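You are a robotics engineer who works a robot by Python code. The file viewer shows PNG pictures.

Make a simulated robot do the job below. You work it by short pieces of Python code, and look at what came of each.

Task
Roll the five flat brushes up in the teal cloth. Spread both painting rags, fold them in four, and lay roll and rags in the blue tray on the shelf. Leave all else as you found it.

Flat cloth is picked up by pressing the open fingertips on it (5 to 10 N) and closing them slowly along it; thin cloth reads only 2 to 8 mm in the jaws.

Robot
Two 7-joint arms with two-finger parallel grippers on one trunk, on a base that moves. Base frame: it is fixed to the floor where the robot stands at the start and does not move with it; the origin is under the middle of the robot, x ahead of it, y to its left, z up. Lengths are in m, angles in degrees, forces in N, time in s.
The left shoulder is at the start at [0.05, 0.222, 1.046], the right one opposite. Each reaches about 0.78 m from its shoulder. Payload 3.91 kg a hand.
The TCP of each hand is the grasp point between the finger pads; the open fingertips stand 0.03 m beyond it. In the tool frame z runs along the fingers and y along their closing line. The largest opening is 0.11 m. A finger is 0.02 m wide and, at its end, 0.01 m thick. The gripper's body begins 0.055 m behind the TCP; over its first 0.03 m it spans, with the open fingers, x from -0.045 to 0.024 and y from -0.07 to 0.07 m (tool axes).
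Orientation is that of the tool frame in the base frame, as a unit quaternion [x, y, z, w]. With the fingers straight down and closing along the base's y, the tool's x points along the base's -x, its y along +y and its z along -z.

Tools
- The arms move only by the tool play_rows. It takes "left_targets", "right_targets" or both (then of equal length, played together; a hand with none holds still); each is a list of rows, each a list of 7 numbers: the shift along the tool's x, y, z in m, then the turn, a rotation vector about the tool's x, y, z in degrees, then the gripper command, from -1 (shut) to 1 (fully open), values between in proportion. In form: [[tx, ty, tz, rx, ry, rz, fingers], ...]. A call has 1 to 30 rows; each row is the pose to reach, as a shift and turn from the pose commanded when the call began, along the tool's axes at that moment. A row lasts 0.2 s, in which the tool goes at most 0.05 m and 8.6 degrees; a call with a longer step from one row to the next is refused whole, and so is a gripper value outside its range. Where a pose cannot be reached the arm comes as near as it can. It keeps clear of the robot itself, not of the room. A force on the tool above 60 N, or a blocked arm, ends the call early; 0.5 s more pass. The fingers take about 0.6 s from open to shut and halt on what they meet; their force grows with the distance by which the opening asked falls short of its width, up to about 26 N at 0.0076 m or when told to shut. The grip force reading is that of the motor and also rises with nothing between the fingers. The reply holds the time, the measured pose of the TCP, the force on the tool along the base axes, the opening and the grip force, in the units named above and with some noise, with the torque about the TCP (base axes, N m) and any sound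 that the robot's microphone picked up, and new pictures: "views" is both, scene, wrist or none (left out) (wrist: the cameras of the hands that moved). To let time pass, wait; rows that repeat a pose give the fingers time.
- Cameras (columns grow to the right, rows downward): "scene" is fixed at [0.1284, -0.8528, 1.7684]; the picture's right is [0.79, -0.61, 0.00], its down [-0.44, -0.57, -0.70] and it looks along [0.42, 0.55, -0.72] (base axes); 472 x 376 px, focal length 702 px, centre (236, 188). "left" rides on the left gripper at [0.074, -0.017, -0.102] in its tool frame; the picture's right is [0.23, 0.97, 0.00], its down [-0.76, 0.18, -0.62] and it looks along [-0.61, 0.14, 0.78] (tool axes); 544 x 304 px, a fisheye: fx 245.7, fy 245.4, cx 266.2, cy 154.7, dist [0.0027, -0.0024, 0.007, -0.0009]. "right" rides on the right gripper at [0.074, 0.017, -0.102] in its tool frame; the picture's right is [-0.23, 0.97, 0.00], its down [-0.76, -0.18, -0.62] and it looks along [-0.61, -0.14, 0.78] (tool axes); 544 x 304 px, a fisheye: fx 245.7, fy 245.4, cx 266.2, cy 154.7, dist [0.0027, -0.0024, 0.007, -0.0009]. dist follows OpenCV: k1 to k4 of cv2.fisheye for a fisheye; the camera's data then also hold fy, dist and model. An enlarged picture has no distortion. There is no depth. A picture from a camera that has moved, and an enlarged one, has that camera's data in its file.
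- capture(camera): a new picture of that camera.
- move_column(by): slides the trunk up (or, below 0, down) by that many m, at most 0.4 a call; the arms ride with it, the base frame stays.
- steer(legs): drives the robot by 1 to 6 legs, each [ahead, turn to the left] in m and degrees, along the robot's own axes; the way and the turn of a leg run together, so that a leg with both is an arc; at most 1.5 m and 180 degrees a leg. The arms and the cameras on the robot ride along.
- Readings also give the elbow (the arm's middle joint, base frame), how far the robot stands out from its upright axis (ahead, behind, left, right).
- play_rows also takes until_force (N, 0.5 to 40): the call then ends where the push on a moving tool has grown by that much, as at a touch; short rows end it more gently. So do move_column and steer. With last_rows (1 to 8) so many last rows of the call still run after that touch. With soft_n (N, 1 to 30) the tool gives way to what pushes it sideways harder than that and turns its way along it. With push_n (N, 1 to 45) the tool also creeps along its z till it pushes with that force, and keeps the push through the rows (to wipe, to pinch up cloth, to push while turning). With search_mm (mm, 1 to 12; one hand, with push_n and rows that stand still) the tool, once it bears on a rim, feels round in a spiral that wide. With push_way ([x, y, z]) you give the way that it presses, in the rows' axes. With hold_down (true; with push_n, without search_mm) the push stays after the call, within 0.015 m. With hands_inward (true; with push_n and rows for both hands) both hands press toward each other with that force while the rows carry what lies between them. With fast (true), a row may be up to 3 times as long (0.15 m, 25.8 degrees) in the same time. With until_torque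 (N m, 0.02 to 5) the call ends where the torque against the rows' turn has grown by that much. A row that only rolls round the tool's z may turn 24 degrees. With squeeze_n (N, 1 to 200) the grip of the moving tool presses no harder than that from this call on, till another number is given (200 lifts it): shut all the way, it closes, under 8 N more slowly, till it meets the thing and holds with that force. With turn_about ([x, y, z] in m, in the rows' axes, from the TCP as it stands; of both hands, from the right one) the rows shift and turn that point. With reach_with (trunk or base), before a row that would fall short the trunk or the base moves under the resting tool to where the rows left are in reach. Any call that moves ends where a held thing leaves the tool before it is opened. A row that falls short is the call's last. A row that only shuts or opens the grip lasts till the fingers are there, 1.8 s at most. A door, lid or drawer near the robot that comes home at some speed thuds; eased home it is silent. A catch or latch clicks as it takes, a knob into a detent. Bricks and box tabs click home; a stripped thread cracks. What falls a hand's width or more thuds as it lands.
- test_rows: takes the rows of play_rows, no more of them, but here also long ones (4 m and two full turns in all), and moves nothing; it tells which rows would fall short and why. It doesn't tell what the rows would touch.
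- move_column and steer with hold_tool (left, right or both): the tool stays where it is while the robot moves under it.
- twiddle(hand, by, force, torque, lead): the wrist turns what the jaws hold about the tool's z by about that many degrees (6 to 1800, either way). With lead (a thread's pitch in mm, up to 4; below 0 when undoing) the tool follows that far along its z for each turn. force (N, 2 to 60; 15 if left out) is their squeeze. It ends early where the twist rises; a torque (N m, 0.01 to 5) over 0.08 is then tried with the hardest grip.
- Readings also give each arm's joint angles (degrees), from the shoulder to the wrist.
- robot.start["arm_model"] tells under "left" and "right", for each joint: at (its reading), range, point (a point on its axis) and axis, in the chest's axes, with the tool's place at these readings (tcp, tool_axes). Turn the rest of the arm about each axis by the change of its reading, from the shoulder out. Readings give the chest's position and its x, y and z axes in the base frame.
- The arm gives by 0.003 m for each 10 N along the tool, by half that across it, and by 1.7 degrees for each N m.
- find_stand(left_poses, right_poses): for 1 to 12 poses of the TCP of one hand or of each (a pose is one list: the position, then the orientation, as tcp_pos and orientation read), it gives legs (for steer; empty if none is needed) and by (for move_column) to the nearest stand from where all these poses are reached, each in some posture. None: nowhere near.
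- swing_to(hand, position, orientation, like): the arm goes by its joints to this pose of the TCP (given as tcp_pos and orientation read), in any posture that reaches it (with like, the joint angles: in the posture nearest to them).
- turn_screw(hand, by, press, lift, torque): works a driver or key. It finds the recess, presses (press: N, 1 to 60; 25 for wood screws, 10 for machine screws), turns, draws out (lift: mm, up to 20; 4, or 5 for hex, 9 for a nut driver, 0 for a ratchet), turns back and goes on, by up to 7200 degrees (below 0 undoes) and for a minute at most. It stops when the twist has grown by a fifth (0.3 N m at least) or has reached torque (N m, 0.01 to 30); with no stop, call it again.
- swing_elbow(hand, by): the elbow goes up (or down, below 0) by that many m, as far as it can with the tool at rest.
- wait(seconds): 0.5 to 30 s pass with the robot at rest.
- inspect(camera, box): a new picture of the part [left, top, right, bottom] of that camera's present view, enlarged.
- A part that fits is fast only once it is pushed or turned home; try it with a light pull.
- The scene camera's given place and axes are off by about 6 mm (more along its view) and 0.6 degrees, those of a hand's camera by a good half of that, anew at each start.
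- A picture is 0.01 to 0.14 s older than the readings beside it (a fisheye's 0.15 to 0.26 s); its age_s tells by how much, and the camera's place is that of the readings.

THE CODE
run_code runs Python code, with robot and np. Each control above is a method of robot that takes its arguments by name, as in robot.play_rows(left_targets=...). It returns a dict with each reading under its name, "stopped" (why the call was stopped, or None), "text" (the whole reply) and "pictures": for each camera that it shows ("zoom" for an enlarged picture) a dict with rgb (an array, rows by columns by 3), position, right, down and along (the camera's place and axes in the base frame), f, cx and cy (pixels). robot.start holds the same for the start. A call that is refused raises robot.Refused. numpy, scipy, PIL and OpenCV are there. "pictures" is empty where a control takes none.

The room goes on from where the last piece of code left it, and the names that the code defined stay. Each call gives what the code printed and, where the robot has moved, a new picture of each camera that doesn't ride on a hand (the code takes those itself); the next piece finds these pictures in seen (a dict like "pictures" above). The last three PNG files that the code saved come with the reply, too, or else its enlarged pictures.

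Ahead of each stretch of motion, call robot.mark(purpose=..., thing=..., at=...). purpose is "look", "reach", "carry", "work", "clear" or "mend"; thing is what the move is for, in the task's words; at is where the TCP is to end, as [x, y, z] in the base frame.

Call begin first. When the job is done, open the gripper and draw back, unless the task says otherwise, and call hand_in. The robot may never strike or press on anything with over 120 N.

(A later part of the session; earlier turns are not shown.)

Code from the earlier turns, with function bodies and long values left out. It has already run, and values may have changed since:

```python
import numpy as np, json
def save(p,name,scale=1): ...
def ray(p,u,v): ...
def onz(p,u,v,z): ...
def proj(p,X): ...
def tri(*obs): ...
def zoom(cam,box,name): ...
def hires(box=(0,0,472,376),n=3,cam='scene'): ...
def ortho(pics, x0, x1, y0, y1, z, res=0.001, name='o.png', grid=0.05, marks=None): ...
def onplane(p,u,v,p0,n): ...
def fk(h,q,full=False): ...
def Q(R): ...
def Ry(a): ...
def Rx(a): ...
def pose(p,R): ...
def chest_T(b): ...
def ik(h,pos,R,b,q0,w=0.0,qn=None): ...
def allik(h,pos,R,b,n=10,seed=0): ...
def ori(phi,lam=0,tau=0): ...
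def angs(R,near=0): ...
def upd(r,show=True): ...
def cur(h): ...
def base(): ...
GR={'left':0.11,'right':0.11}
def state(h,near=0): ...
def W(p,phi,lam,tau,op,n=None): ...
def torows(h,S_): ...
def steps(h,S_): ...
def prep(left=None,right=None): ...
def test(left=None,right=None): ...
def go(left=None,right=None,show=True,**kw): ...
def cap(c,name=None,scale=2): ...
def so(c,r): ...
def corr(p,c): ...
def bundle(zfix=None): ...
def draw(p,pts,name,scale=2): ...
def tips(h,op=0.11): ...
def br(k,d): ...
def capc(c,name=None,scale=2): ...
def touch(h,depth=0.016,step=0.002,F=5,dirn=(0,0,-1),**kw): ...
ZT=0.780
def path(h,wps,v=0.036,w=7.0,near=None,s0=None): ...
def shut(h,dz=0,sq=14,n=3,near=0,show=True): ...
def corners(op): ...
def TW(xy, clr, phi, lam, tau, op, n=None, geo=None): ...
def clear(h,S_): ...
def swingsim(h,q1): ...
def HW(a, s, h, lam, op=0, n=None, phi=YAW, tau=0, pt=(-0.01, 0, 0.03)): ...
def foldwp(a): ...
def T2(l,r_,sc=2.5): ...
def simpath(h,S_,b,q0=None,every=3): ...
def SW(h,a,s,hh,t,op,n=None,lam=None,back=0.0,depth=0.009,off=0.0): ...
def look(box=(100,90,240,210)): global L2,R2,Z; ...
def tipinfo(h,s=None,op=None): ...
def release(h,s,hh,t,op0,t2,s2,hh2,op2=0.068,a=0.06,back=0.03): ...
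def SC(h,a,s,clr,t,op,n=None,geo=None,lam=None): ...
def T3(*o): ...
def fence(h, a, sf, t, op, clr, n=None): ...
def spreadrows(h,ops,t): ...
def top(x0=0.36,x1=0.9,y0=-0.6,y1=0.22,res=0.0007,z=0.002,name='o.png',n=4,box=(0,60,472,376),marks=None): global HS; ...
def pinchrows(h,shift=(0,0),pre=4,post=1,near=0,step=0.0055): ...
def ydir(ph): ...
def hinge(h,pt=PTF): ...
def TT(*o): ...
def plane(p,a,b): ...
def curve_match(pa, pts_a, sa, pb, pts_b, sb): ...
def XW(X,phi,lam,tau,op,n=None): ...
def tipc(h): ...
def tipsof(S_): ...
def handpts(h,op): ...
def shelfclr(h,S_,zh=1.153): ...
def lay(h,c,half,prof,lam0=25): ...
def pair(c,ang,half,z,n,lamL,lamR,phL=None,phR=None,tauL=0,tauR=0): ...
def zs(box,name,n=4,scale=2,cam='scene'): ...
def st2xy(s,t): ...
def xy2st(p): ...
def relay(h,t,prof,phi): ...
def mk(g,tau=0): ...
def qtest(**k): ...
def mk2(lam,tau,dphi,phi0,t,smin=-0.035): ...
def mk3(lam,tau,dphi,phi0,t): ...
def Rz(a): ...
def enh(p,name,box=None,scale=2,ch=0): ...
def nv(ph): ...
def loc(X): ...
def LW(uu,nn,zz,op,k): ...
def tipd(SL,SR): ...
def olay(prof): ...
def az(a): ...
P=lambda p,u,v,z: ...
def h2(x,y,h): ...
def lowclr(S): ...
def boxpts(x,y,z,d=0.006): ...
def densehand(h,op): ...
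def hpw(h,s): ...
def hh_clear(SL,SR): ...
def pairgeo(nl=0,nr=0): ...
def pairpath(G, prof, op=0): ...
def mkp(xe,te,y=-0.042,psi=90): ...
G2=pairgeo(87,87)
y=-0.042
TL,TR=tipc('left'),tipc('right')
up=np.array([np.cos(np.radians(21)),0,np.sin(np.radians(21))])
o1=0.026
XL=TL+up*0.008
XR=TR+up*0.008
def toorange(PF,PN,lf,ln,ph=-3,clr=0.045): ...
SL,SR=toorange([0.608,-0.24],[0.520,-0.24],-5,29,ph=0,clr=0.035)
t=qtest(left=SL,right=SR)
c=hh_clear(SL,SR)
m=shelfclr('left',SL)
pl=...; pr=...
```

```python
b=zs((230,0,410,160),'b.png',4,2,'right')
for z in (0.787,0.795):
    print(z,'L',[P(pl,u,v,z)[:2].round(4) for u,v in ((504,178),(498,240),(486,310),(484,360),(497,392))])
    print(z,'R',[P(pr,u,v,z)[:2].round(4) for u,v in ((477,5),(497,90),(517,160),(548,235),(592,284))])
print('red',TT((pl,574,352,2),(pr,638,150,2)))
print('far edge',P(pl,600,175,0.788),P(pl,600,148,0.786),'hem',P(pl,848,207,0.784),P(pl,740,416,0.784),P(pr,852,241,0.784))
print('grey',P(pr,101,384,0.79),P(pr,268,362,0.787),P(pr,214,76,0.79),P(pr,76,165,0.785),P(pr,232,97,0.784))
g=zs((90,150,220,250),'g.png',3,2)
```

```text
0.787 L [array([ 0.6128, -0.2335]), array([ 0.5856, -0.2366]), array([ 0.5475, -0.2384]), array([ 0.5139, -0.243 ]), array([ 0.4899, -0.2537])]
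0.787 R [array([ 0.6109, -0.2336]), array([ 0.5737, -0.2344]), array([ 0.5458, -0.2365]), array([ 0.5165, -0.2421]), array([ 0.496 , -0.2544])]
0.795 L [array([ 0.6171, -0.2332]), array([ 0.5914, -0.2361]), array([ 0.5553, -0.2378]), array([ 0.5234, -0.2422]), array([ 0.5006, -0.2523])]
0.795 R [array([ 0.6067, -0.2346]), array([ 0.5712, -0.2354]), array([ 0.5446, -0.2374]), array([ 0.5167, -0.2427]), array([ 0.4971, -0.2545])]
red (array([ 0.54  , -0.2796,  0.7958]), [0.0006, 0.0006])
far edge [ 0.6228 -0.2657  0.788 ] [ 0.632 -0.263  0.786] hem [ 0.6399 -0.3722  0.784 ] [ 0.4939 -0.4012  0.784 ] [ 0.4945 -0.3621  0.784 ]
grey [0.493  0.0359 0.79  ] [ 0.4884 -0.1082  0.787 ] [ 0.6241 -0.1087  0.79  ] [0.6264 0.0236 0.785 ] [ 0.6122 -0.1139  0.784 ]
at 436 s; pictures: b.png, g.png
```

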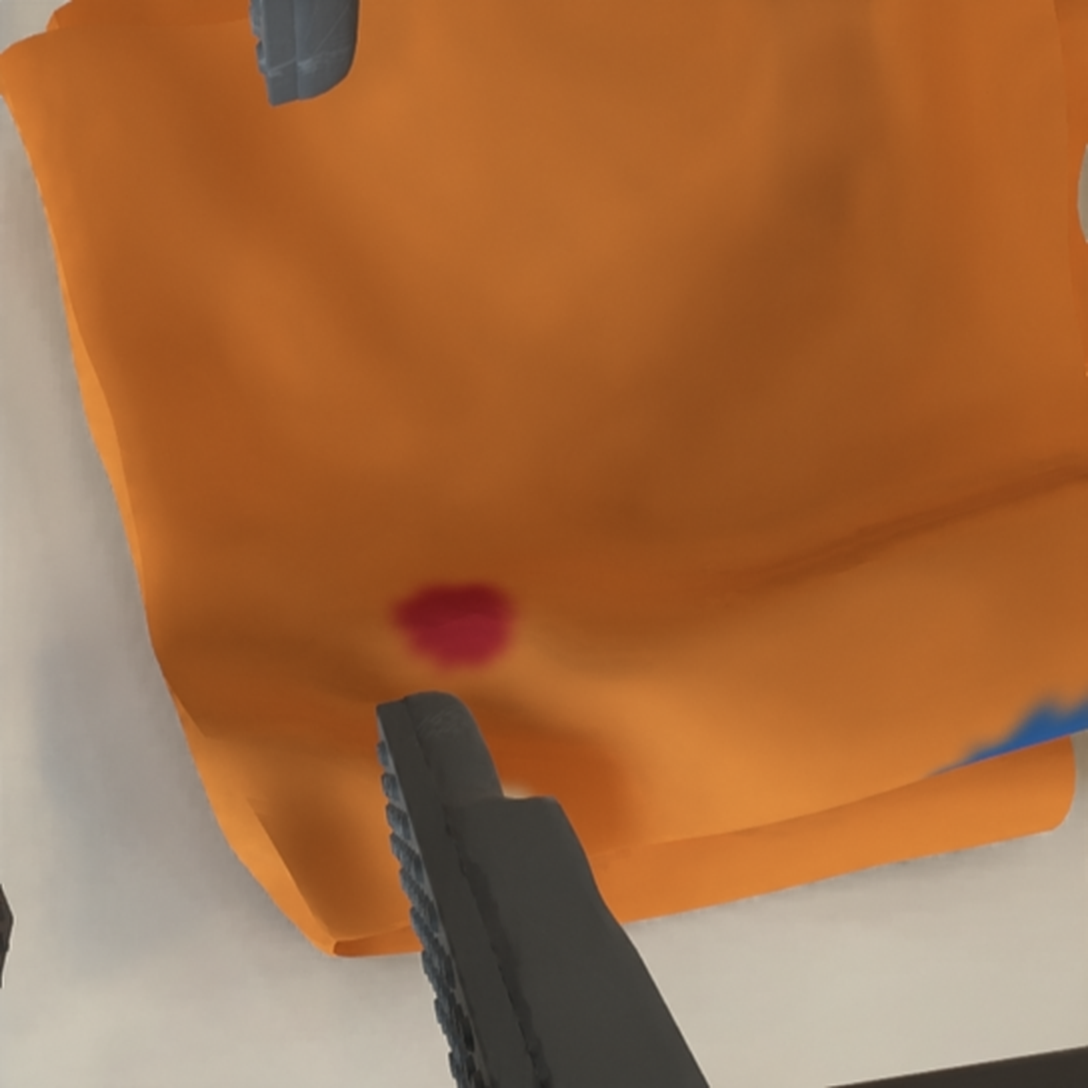

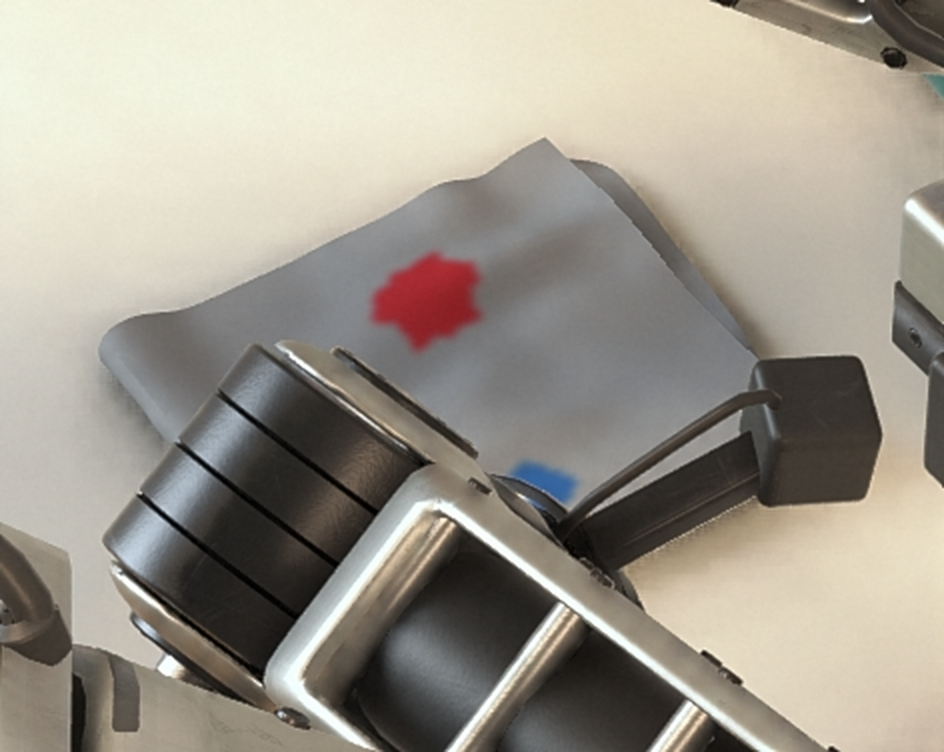

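```python
PF=np.array([0.603,-0.2465]); PN=np.array([0.519,-0.2525])
SL=path('left',[TW(PF,0.018,2,-5,-1,0.037,2),TW(PF,0.004,3,-5,-2,0.037,3)],near=0)
SR=path('right',[TW(PN,0.018,2,29,-1,0.037,2),TW(PN,0.004,3,29,-2,0.037,3)],near=0)
t=qtest(left=SL,right=SR); c=hh_clear(SL,SR).min(); print(t,c)
if 'every row' in t and c>0.009 and min(lowclr(SL).min(),lowclr(SR).min())>0.003:
    robot.mark(purpose='reach',thing='orange painting rag (pinch its spine)',at=list(map(float,SL[-1,:3])))
    r=go(left=SL,right=SR,show=False); print(r['stopped'])
    AL=pinchrows('left',near=0,step=0.0037,pre=3); AR=pinchrows('right',near=0,step=0.0037,pre=3)
    r=go(left=AL[:-2],right=AR[:-2],push_n=7,squeeze_n=26)
    pl=capc('left','l.png',2); pr=capc('right','r.png',2)
    a=zs((210,40,320,150),'a.png',4,2,'left')
```

```text
every row is in reach 0.013564783703028781
None
left [ 0.6065 -0.2484  0.8146] [ 3.  -4.5 -2.9] open 0.0126 gf 1.1 F [-1.0, 0.4, -0.5] q [55, -12, -78, 43, -122, 78, 58] el [0.455, -0.014, 1.077]
right [ 0.5079 -0.2513  0.8139] [ 2.9 29.3 -2.1] open 0.0128 gf 0.8 F [-1.2, -1.8, 0.1] q [59, 31, -115, 115, -164, 76, 104] el [0.44, -0.513, 1.096]
t 440.6 stopped stopped in row 9 (left hand): the held thing left the tool; the commanded pose is now the measured one chest [0.1682, -0.1513, 1.2391] {}
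["left joints allow a turn about the tool's z of: [230.0, -120.0]", "right joints allow a turn about the tool's z of: [70.0, -310.0]", 'stopped in row 9 (left hand): the held thing left the tool; the commanded pose is now the measured one']
at 441 s; pictures: scene, l.png, r.png, a.png
```

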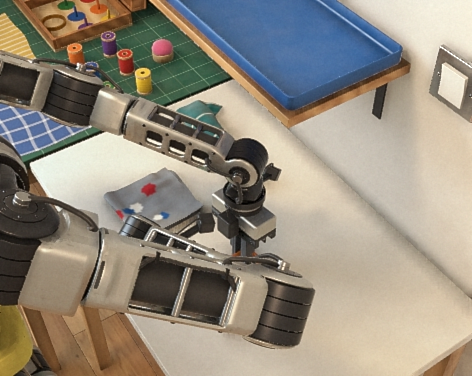

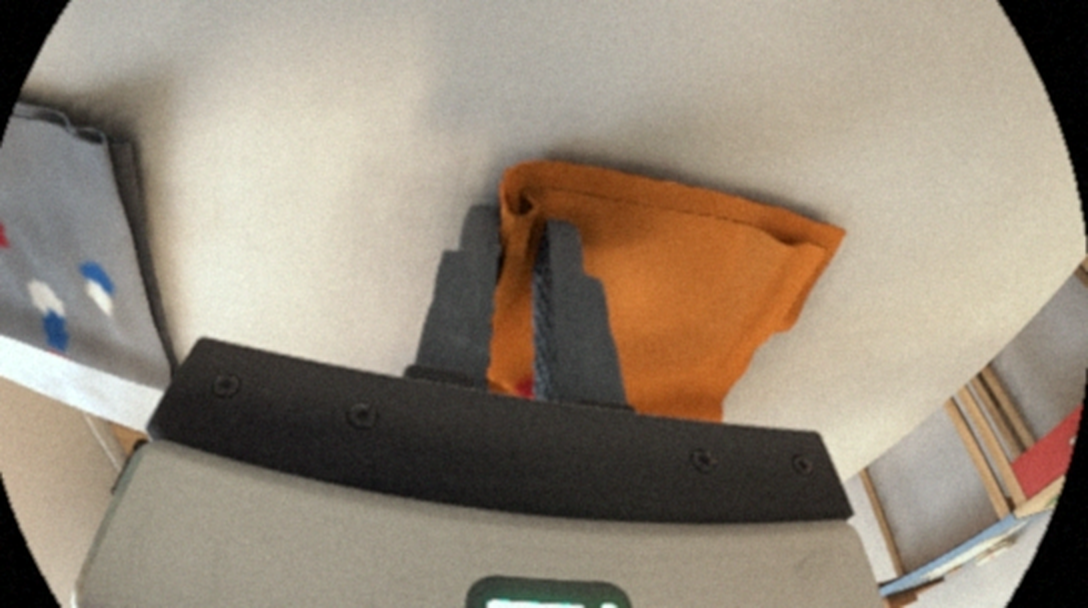

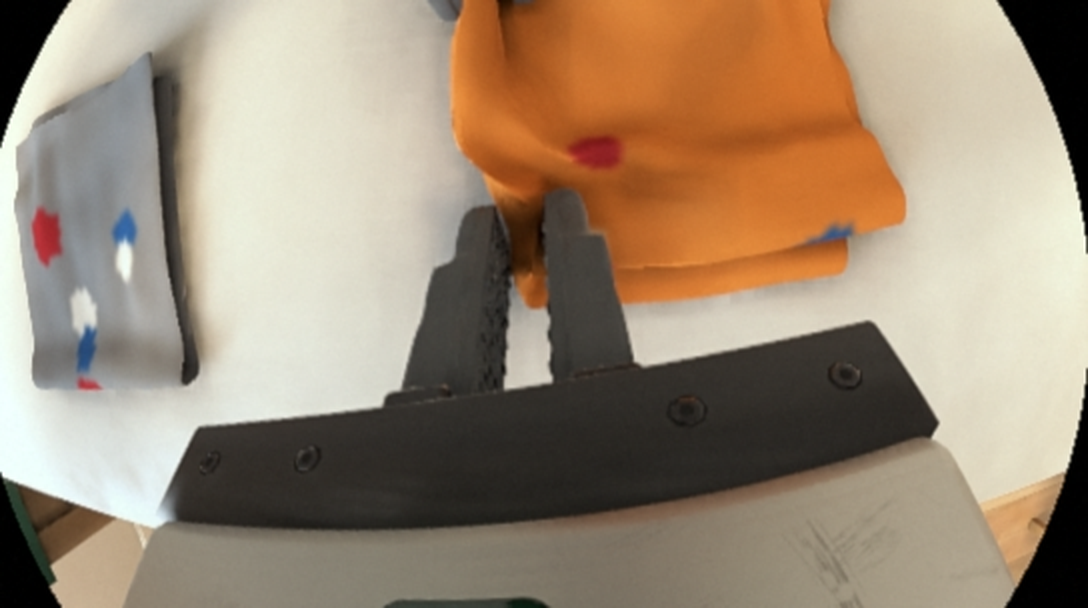

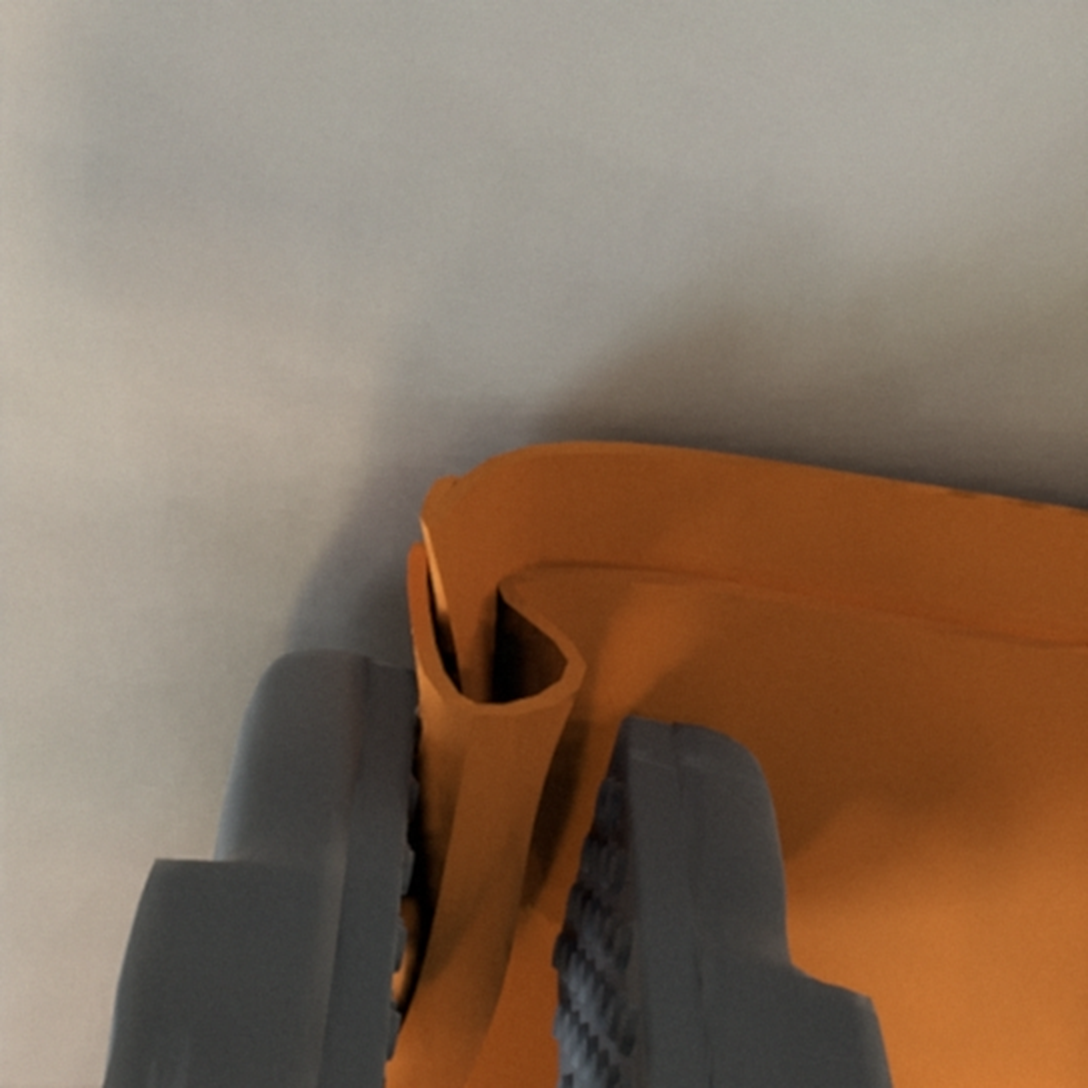

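```python
b=zs((210,50,320,165),'b.png',4,2,'right')
print(GR, tipc('left'),tipc('right'),lowclr([state('left',0),state('right',0)]))
```

```text
{'left': np.float64(0.0135), 'right': np.float64(0.0135)} [ 0.6042 -0.25    0.7847] [ 0.5226 -0.2515  0.7877] [0.0032 0.0023]
at 441 s; pictures: b.png
```

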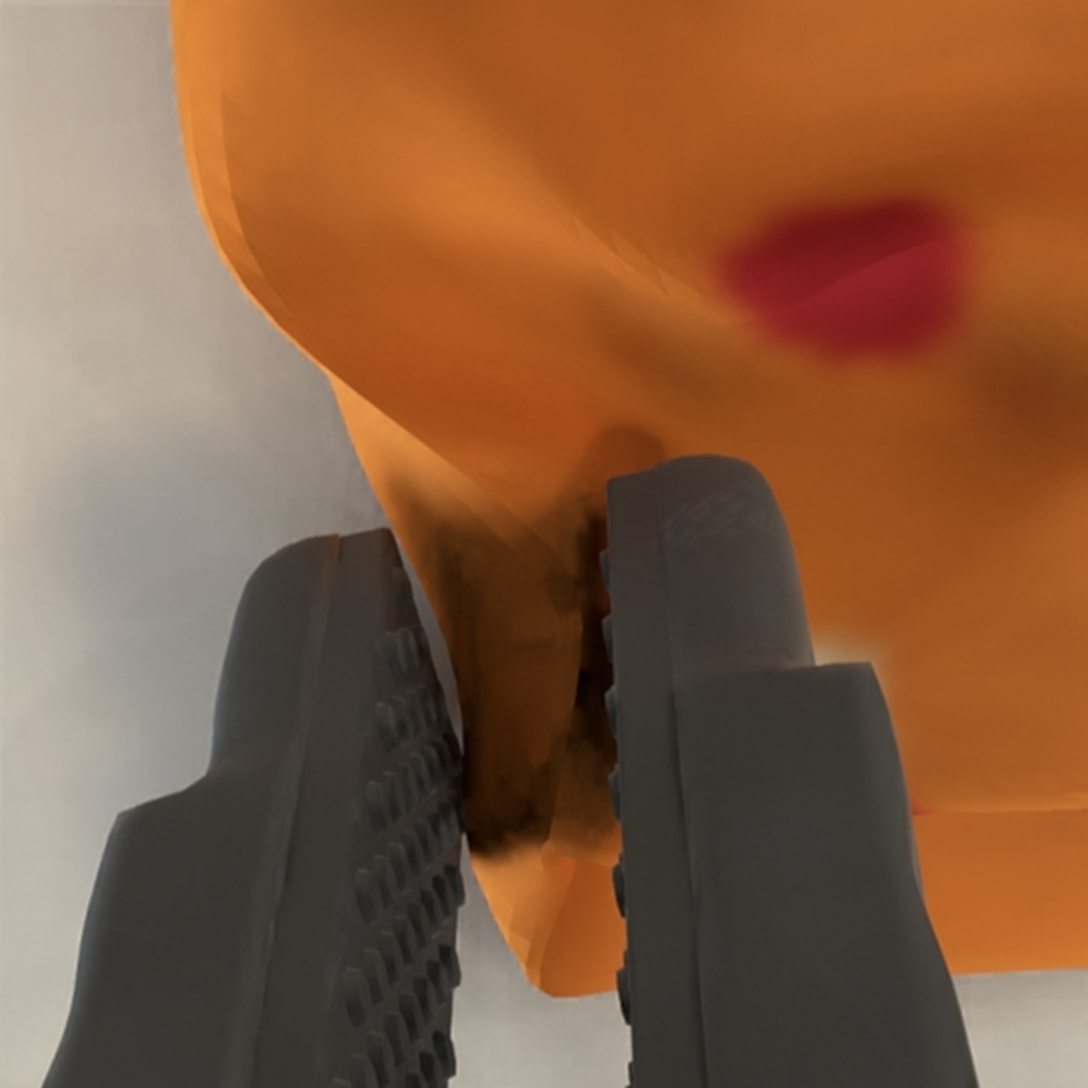

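```python
def shutrows(h,near):
    s=state(h,near); A=np.array([s]*5); A[:2,6]=0.0135; A[2:,6]=0; return A
r=go(left=shutrows('left',0),right=shutrows('right',0),push_n=7,squeeze_n=26)
G=pairgeo(); print(G)
if r['stopped'] is None and min(r['left_opening'],r['right_opening'])>0.0015:
    c=G['c']
    SL,SR=pairpath(G,[(c[0]-0.006,c[1]-0.006,c[2]+0.035,0,0,4)])
    t=qtest(left=SL,right=SR); m=shelfclr('left',SL); print(t)
    if 'every row' in t and m>0.015:
        robot.mark(purpose='carry',thing='orange painting rag',at=list(map(float,SL[-1,:3])))
        r=go(left=SL,right=SR)
a=zs((210,40,320,150),'a.png',4,2,'left')
b=zs((200,40,340,175),'b.png',4,2,'right')
pl=capc('left','l.png',2)
```

```text
left [ 0.6067 -0.2496  0.8141] [ 3.  -4.5 -2.7] open 0.0074 gf 11.3 F [-2.0, 1.4, 7.0] q [55, -13, -78, 42, -122, 77, 58] el [0.454, -0.017, 1.078]
right [ 0.5092 -0.2505  0.8135] [ 2.8 29.7 -2.3] open 0.0088 gf 14.1 F [-1.1, -2.9, 7.6] q [59, 31, -115, 114, -165, 76, 104] el [0.44, -0.512, 1.095]
t 446.6 stopped None chest [0.1674, -0.1511, 1.2394] {}
["left joints allow a turn about the tool's z of: [230.0, -120.0]", "right joints allow a turn about the tool's z of: [70.0, -310.0]"]
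{'c': array([ 0.5643, -0.251 ,  0.7859]), 'half': array([ 0.0401, -0.0002, -0.0016]), 'lamL': np.float64(-4.542702690634453), 'lamR': np.float64(29.739718831481163), 'phi': np.float64(2.9031224678499576)}
left hand-shelf 0.031
every row is in reach
left [ 0.6007 -0.2557  0.845 ] [ 3.1 -4.7  0.1] open 0.0043 gf 3.3 F [-0.3, -0.7, -1.6] q [57, -13, -79, 47, -122, 84, 63] el [0.461, -0.018, 1.088]
right [ 0.5042 -0.2587  0.8452] [ 2.8 29.1  0.2] open 0.0034 gf 25.8 F [-1.6, -2.0, -3.2] q [65, 34, -117, 122, -162, 76, 107] el [0.445, -0.528, 1.123]
t 448.4 stopped None chest [0.1687, -0.1514, 1.2389] {}
["left joints allow a turn about the tool's z of: [230.0, -120.0]", "right joints allow a turn about the tool's z of: [70.0, -310.0]"]
at 449 s; pictures: scene, a.png, b.png, l.png
```

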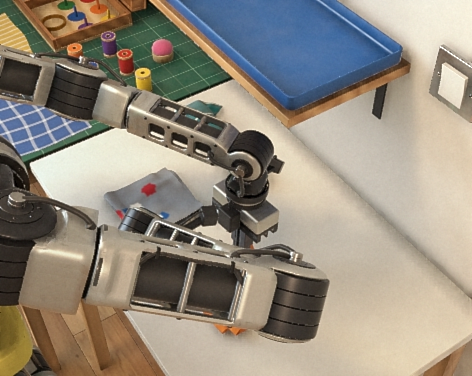

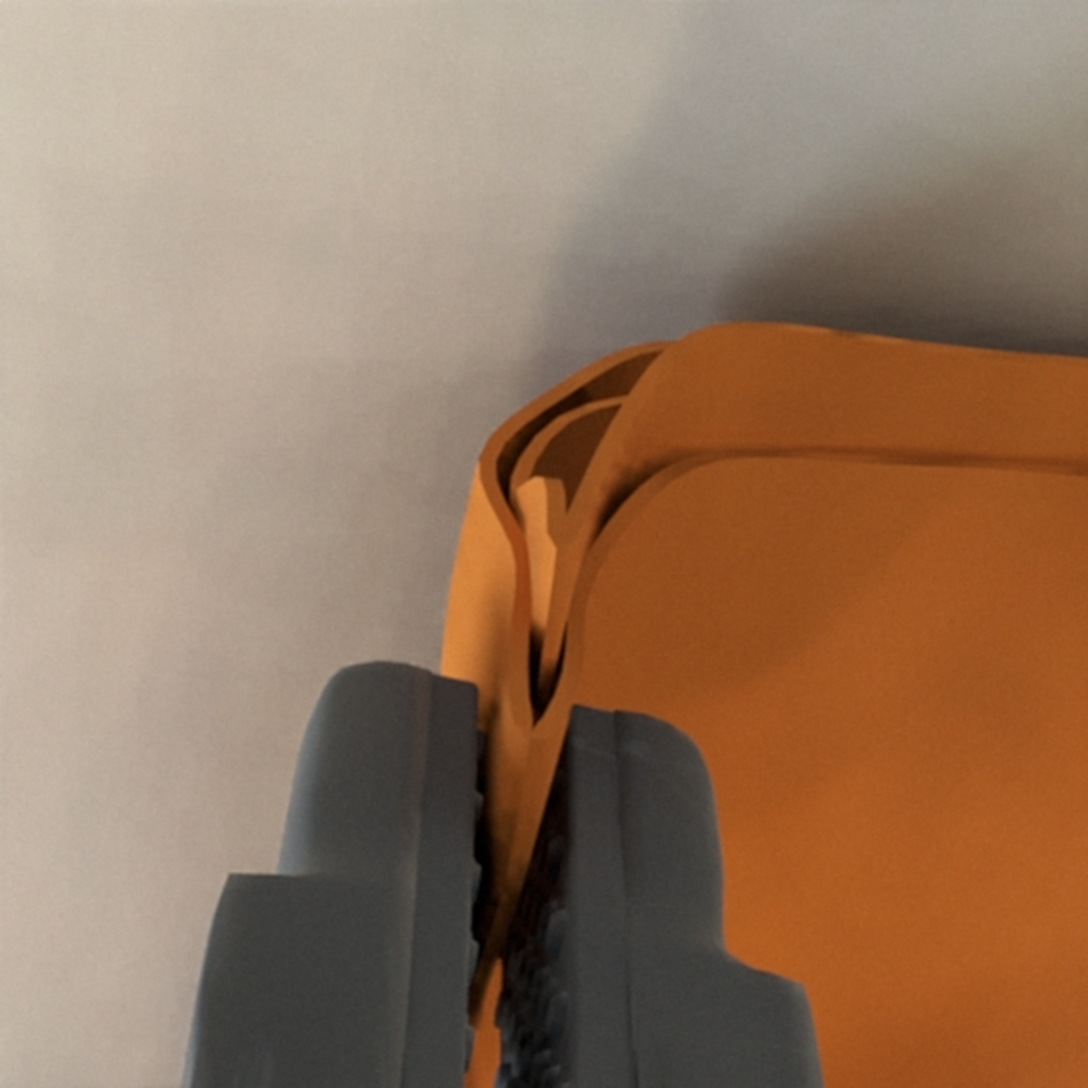

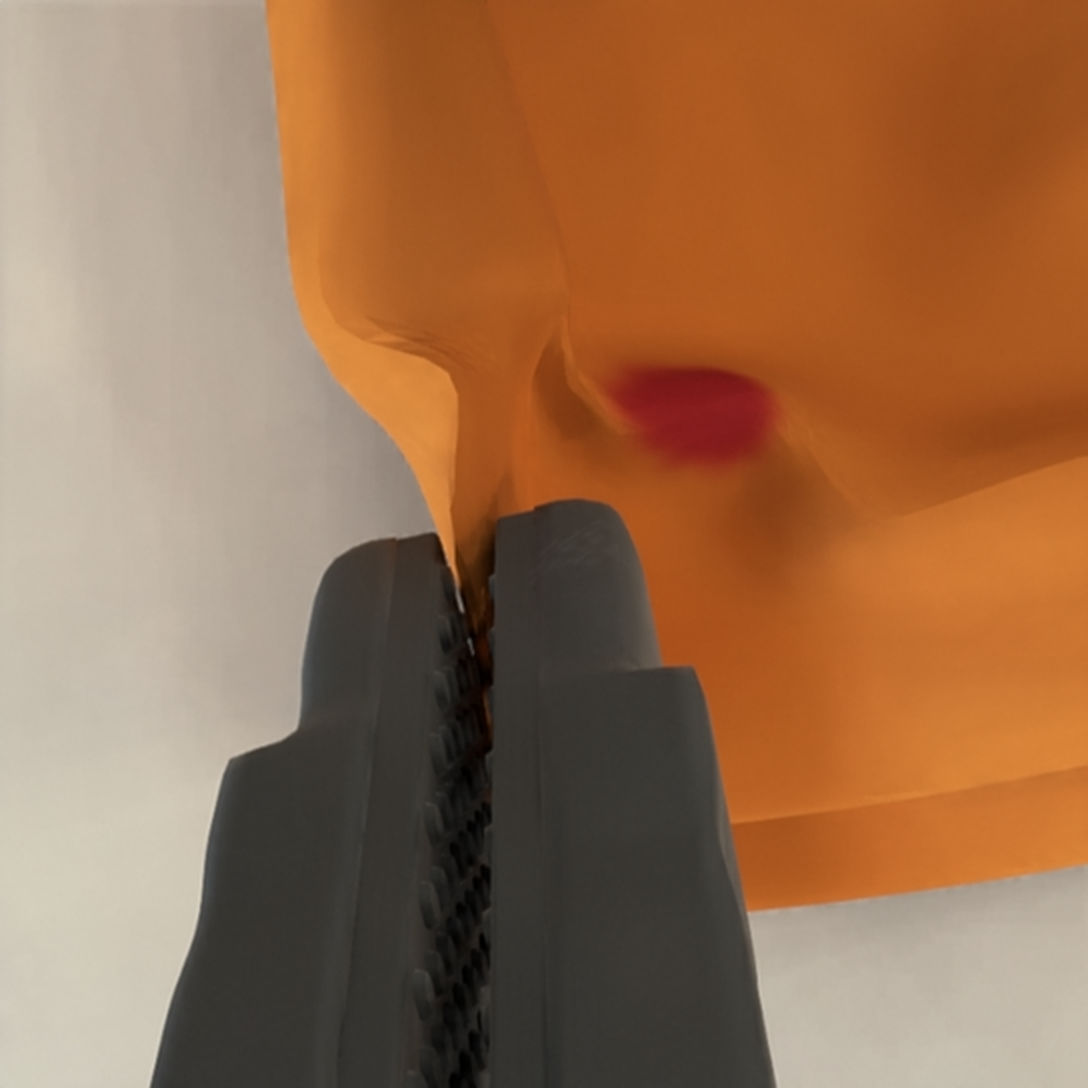

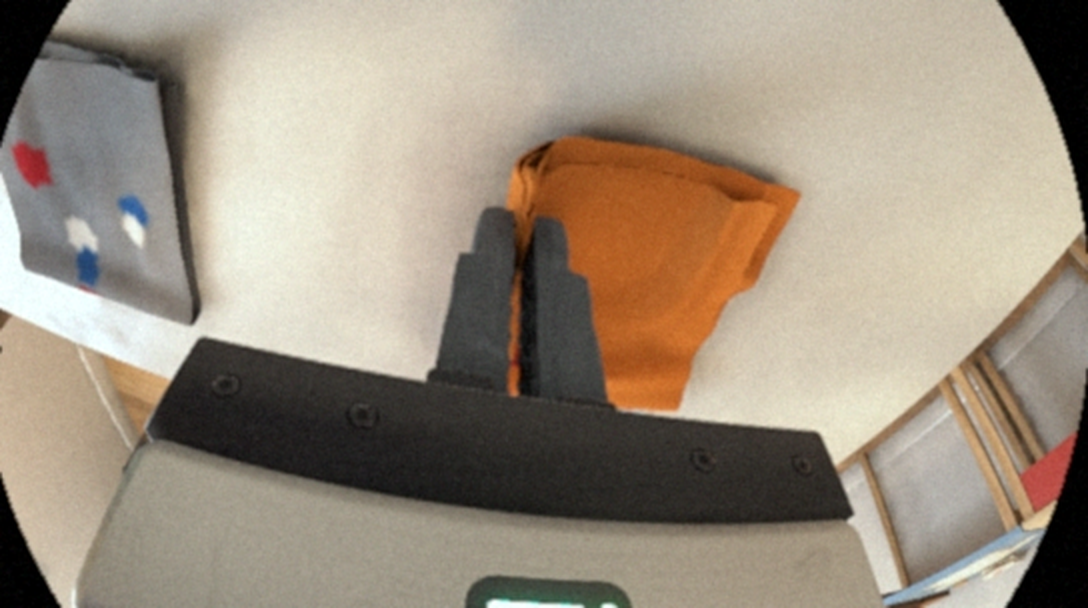

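```python
r=robot.capture(camera='scene'); print({k:v for k,v in r.items() if 'opening' in k or 'gripper' in k or k=='time_s'})
if 'left_opening' not in r:
    r=robot.wait(seconds=0.5); upd(r,True)
```

```text
{}
left [ 0.6006 -0.2558  0.8449] [ 3.  -4.7  0.1] open 0.0043 gf 3.4 F [-0.3, -0.8, -1.7] q [57, -13, -79, 47, -122, 84, 63] el [0.461, -0.018, 1.088]
right [ 0.5042 -0.2587  0.845 ] [ 2.8 29.1  0.2] open 0.0034 gf 25.9 F [-1.6, -1.9, -3.2] q [65, 34, -117, 122, -162, 76, 107] el [0.445, -0.528, 1.123]
t 449.7 stopped None chest [0.1687, -0.1514, 1.2389] {}
at 450 s; pictures: scene
```

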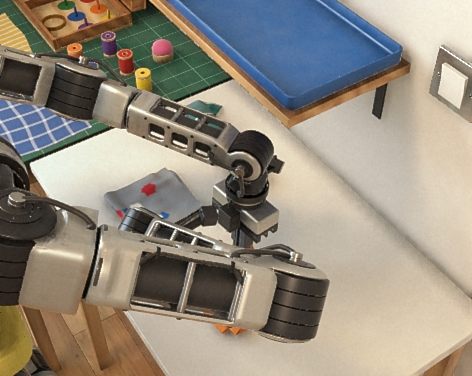

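```python
sl=state('left',0); sl[6]=0; sr=state('right',0); sr[6]=0
r=go(left=np.array([sl,sl]),right=np.array([sr,sr]),squeeze_n=200)
```

```text
left [ 0.6006 -0.2558  0.8448] [ 3.  -4.7  0.1] open 0.0043 gf 3.8 F [-0.2, -0.7, -1.6] q [57, -13, -79, 47, -122, 84, 63] el [0.461, -0.018, 1.088]
right [ 0.5042 -0.2587  0.845 ] [ 2.8 29.1  0.2] open 0.0034 gf 26.8 F [-1.6, -2.0, -3.2] q [65, 34, -117, 122, -162, 76, 107] el [0.445, -0.528, 1.123]
t 450.1 stopped None chest [0.1687, -0.1514, 1.2389] {}
["left joints allow a turn about the tool's z of: [230.0, -120.0]", "right joints allow a turn about the tool's z of: [70.0, -310.0]"]
at 450 s; pictures: scene
```

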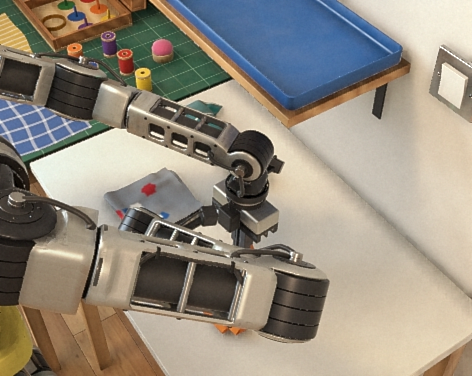

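```python
sl=state('left',0); sl[6]=0
r=go(left=np.array([sl,sl,sl]),squeeze_n=20)
print(r['text'])
```

```text
left [ 0.6006 -0.2558  0.8448] [ 3.  -4.7  0.1] open 0.0036 gf 26.4 F [-0.3, -0.8, -1.5] q [57, -13, -79, 47, -122, 84, 63] el [0.461, -0.018, 1.088]
right [ 0.5042 -0.2587  0.845 ] [ 2.8 29.1  0.2] open 0.0034 gf 26.0 F [-1.6, -2.1, -3.3] q [65, 34, -117, 122, -162, 76, 107] el [0.445, -0.528, 1.123]
t 450.8 stopped None chest [0.1687, -0.1514, 1.2389] {}
["left joints allow a turn about the tool's z of: [230.0, -120.0]"]
time_s: 450.8
left_tcp_pos: [0.6006, -0.2558, 0.8448]
left_orientation: [0.999, 0.026, -0.041, 0.0]
left_force: [-0.3, -0.8, -1.5]
left_mean force: [-0.25, -0.74, -1.58]
left_wrist_torque: [0.17, -0.19, -0.14]
left_opening: 0.0036
left_gripper_force: 26.4
left_joint angles: [57.3, -13.3, -78.7, 47.2, -121.7, 83.8, 62.7]
left_elbow: [0.461, -0.018, 1.088]
right_tcp_pos: [0.5042, -0.2587, 0.845]
right_orientation: [0.968, 0.023, 0.251, -0.008]
right_force: [-1.6, -2.1, -3.3]
right_mean force: [-1.52, -2.01, -3.23]
right_wrist_torque: [0.45, -0.3, 0.25]
right_opening: 0.0034
right_gripper_force: 26.0
right_joint angles: [65.0, 34.4, -117.0, 122.1, -161.8, 75.8, 106.6]
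right_elbow: [0.445, -0.528, 1.123]
left joints allow a turn about the tool's z of: [230.0, -120.0]
trunk travel left (down, up): [-0.481, 0.001]
robot x, y, heading: [0.1672, -0.1535, -0.6]
stands out: [0.54, 0.29, 0.29, 0.44]
chest position: [0.1687, -0.1514, 1.2389]
chest axes: [[1.0, -0.0035, 0.0], [0.0035, 1.0, 0.0], [0.0, 0.0, 1.0]]
at 451 s; pictures: scene
```

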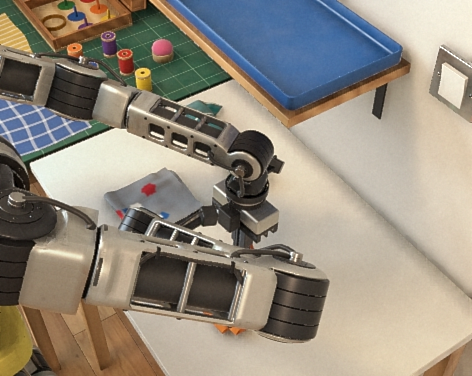

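```python
o=top(0.60,0.95,-0.36,0.10,res=0.0005,z=1.15-ZT,name='o.png',box=(150,0,430,130))
g=zs((150,0,430,130),'g.png',3,2)
```

```text
at 451 s; pictures: o.png, g.png
```

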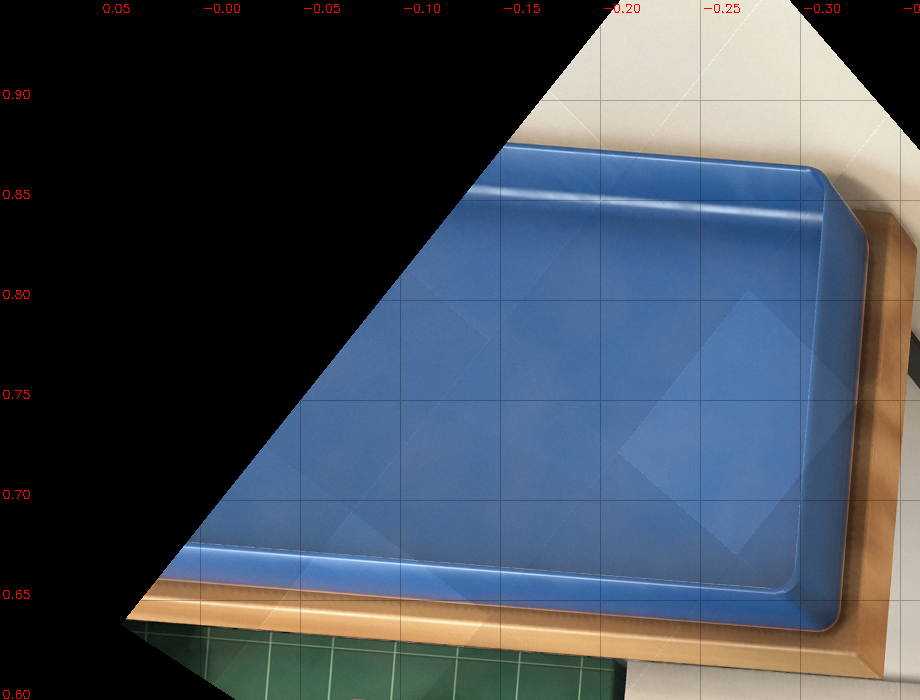

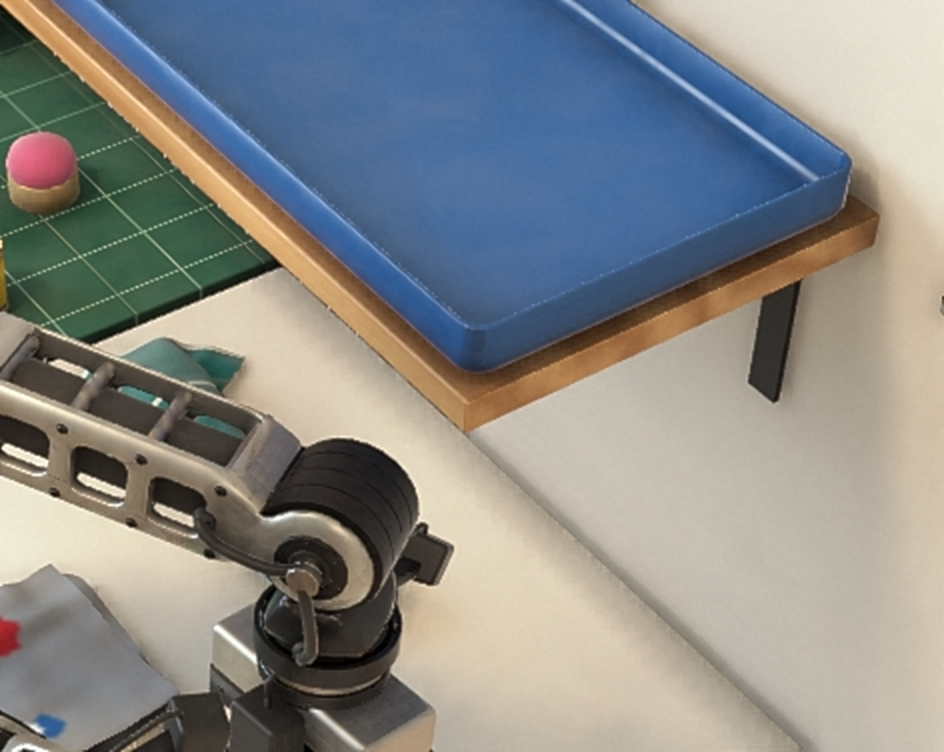

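```python
T0_=np.array([0.654,-0.297]); tn=np.array([np.cos(np.radians(-4.5)),np.sin(np.radians(-4.5))]); te=np.array([-tn[1],tn[0]]); ZF=1.124
def tr(d,e): return T0_+tn*d+te*e
def de(X): X=np.asarray(X)[...,:2]-T0_; return np.stack([X@tn,X@te],-1)
def boxd(Q_,lo,hi): return np.linalg.norm(np.maximum(0,np.maximum(np.array(lo)-Q_,Q_-np.array(hi))),axis=1)
def trayclr(h,S_,verbose=True):
    out=[]
    for s in S_:
        X=hpw(h,s); Q_=np.c_[de(X),X[:,2]]
        shelf=boxd(Q_,(-0.012,-0.02,1.10),(0.23,0.49,ZF)).min()
        rim=min(boxd(Q_,(-0.003,-0.003,1.12),(0.002,0.445,1.152)).min(),boxd(Q_,(0.207,-0.003,1.12),(0.213,0.445,1.152)).min(),boxd(Q_,(0,-0.003,1.12),(0.21,0.002,1.152)).min(),boxd(Q_,(0,0.438,1.12),(0.21,0.445,1.152)).min())
        out.append((shelf,rim,0.22-Q_[:,0].max()))
    out=np.array(out)
    if verbose: print(h,'shelf/floor %.3f (row %d) rim %.3f (row %d) wall %.3f'%(out[:,0].min(),out[:,0].argmin(),out[:,1].min(),out[:,1].argmin(),out[:,2].min()))
    return out
G=pairgeo(); print(G); ps_=85.5-G['phi']; eO=0.09
def layprof(e,ps_,d0=0.19,d1=0.045,t0=-42,t1=-34,L=0.125):
    f_=np.array([0.12,0.37,0.59,0.78,0.93,1.0]); hs=np.array([L-0.004,L-0.019,0.078,0.048,0.022,0.014])
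    return [(*tr(d0+(d1-d0)*a,e),ZF+hh,ps_,t0+(t1-t0)*a,3) for a,hh in zip(f_,hs)]
carry=[(0.548,-0.262,0.875,0,0,3),(0.535,-0.25,0.93,12,-3,3),(0.535,-0.23,1.00,55,-15,6),(0.555,-0.215,1.12,ps_,-30,5),(0.59,-0.21,1.265,ps_,-42,5),(0.68,-0.21,1.31,ps_,-44,4),(*tr(0.12,eO),1.295,ps_,-44,3),(*tr(0.19,eO),ZF+0.143,ps_,-42,4)]
SL,SR=pairpath(G,carry+layprof(eO,ps_)); print(len(SL))
idx=list(range(1,len(SL),2))+[len(SL)-1]
print(qtest(left=SL[idx],right=SR[idx])); trayclr('left',SL); trayclr('right',SR);
```

```text
{'c': array([ 0.5585, -0.2569,  0.8168]), 'half': array([ 0.0397,  0.001 , -0.0019]), 'lamL': np.float64(-4.697146316131322), 'lamR': np.float64(29.078497008909842), 'phi': np.float64(2.8787216203661448)}
51
right hand would fall short: row 4, 5, 6, 7, 8, 9, 10, 11 (row 4: joint 4 at its end (1 is at the shoulder); short by 0.007 m and 3.0 degrees; another posture of the arm reaches the last pose; with reach_with the robot looks for a place from which the rows are in reach)
left shelf/floor 0.000 (row 1) rim 0.000 (row 2) wall 0.017
right shelf/floor 0.002 (row 50) rim 0.013 (row 50) wall 0.018
at 451 s; pictures: scene
```

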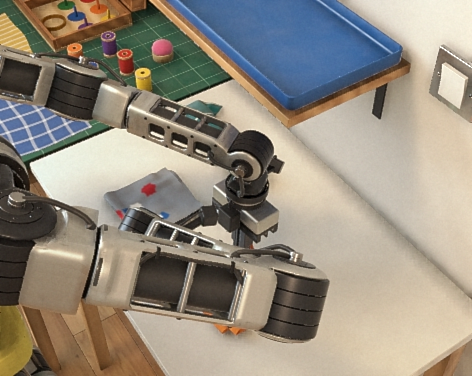

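```python
def mkcarry(a,b,c_):
    return [a,b,c_,(0.57,-0.18,1.13,ps_,-26,5),(0.595,-0.195,1.265,ps_,-42,5),(0.68,-0.208,1.31,ps_,-44,4),(*tr(0.12,eO),1.295,ps_,-44,3),(*tr(0.19,eO),ZF+0.143,ps_,-42,4)]
for a,b,c_ in (((0.524,-0.24,0.858,3,0,4),(0.512,-0.195,0.925,20,0,4),(0.54,-0.165,1.0,62,-8,6)),
               ((0.528,-0.24,0.852,4,-2,4),(0.515,-0.18,0.92,24,-3,4),(0.545,-0.15,1.0,66,-10,6))):
    carry=mkcarry(a,b,c_)
    SL,SR=pairpath(G,carry+layprof(eO,ps_)); print(len(SL))
    idx=list(range(1,len(SL),2))+[len(SL)-1]
    print(qtest(left=SL[idx],right=SR[idx])); c=trayclr('left',SL); trayclr('right',SR); print(c[:26,0].round(3))
```

```text
53
every row is in reach
left shelf/floor 0.004 (row 52) rim 0.015 (row 52) wall 0.017
right shelf/floor 0.002 (row 52) rim 0.013 (row 52) wall 0.018
[0.016 0.007 0.009 0.016 0.022 0.03  0.023 0.018 0.006 0.011 0.024 0.03
 0.031 0.032 0.034 0.043 0.066 0.071 0.067 0.073 0.091 0.113 0.131 0.144
 0.154 0.163]
53
every row is in reach
left shelf/floor 0.004 (row 52) rim 0.015 (row 52) wall 0.017
right shelf/floor 0.002 (row 52) rim 0.013 (row 52) wall 0.018
[0.017 0.01  0.007 0.014 0.021 0.031 0.029 0.024 0.015 0.024 0.034 0.034
 0.035 0.035 0.037 0.045 0.067 0.07  0.067 0.073 0.092 0.114 0.131 0.144
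 0.154 0.163]
at 451 s; pictures: scene
```

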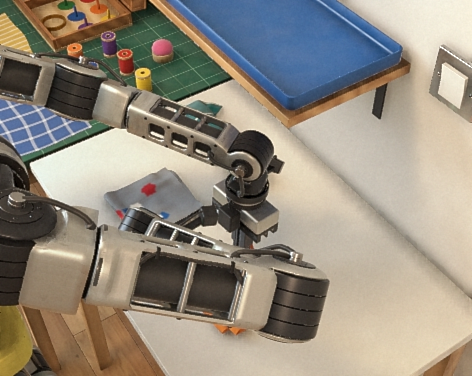

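```python
carry=[(0.534,-0.246,0.830,1,-1,2)]+mkcarry((0.514,-0.222,0.868,8,-2,3),(0.508,-0.178,0.925,30,-4,4),(0.542,-0.15,1.0,67,-10,5))
SL,SR=pairpath(G,carry); print(len(SL))
n1=24
t=qtest(left=SL[:n1],right=SR[:n1]); print(t); c=trayclr('left',SL); c2=trayclr('right',SR); print(c[:26,0].round(3))
print(SL[n1-1].round(3))
if 'every row' in t and min(c[:n1,:2].min(),c2[:n1,:2].min())>0.014:
    robot.mark(purpose='carry',thing='orange painting rag (to the blue tray)',at=list(map(float,SL[-1,:3])))
    r=go(left=SL[:n1],right=SR[:n1])
    pl=capc('left','l.png',2); pr=capc('right','r.png',2)
```

```text
35
every row is in reach
left shelf/floor 0.013 (row 1) rim 0.032 (row 2) wall 0.017
right shelf/floor 0.062 (row 15) rim 0.063 (row 16) wall 0.018
[0.018 0.013 0.015 0.024 0.031 0.038 0.038 0.034 0.027 0.033 0.043 0.042
 0.04  0.039 0.04  0.047 0.069 0.071 0.067 0.073 0.091 0.113 0.131 0.144
 0.154 0.163]
[  0.58   -0.152   1.286  85.5    -4.697 -42.      0.   ]
at 451 s; pictures: scene
```

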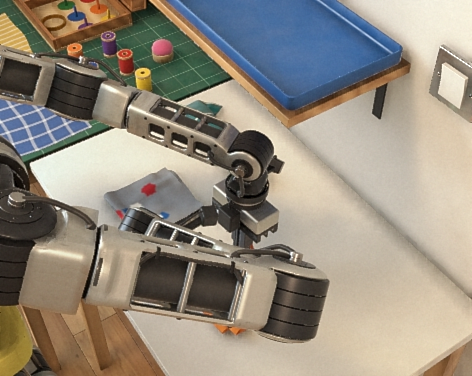

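```python
carry=[(0.532,-0.246,0.824,1,-1,2)]+mkcarry((0.512,-0.222,0.866,8,-2,3),(0.508,-0.178,0.925,30,-4,4),(0.542,-0.15,1.0,67,-10,5))
SL,SR=pairpath(G,carry); n1=24
t=qtest(left=SL[:n1],right=SR[:n1]); print(t); c=trayclr('left',SL); c2=trayclr('right',SR)
if 'every row' in t and min(c[:n1,:2].min(),c2[:n1,:2].min())>0.014:
    robot.mark(purpose='carry',thing='orange painting rag (to the blue tray)',at=list(map(float,SL[-1,:3])))
    r=go(left=SL[:n1],right=SR[:n1])
    pl=capc('left','l.png',2); pr=capc('right','r.png',2); ps=capc('scene','s.png',2)
```

```text
every row is in reach
left shelf/floor 0.019 (row 2) rim 0.037 (row 3) wall 0.017
right shelf/floor 0.062 (row 15) rim 0.063 (row 16) wall 0.018
left [ 0.5798 -0.1511  1.2865] [ 85.8  -5.1 -42.1] open 0.0036 gf 25.7 F [0.4, -1.4, -0.6] q [102, 16, -63, 112, -111, 108, 172] el [0.502, 0.134, 1.309]
right [ 0.5707 -0.2468  1.2853] [ 85.8  29.  -42.1] open 0.0034 gf 26.0 F [-1.0, -4.8, -1.9] q [138, 53, -103, 128, -86, 55, -14] el [0.352, -0.6, 1.381]
t 456.1 stopped None chest [0.1688, -0.1513, 1.2396] {}
["left joints allow a turn about the tool's z of: [350.0, 0.0]", "right joints allow a turn about the tool's z of: [180.0, -150.0]"]
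at 457 s; pictures: scene, l.png, r.png, s.png
```

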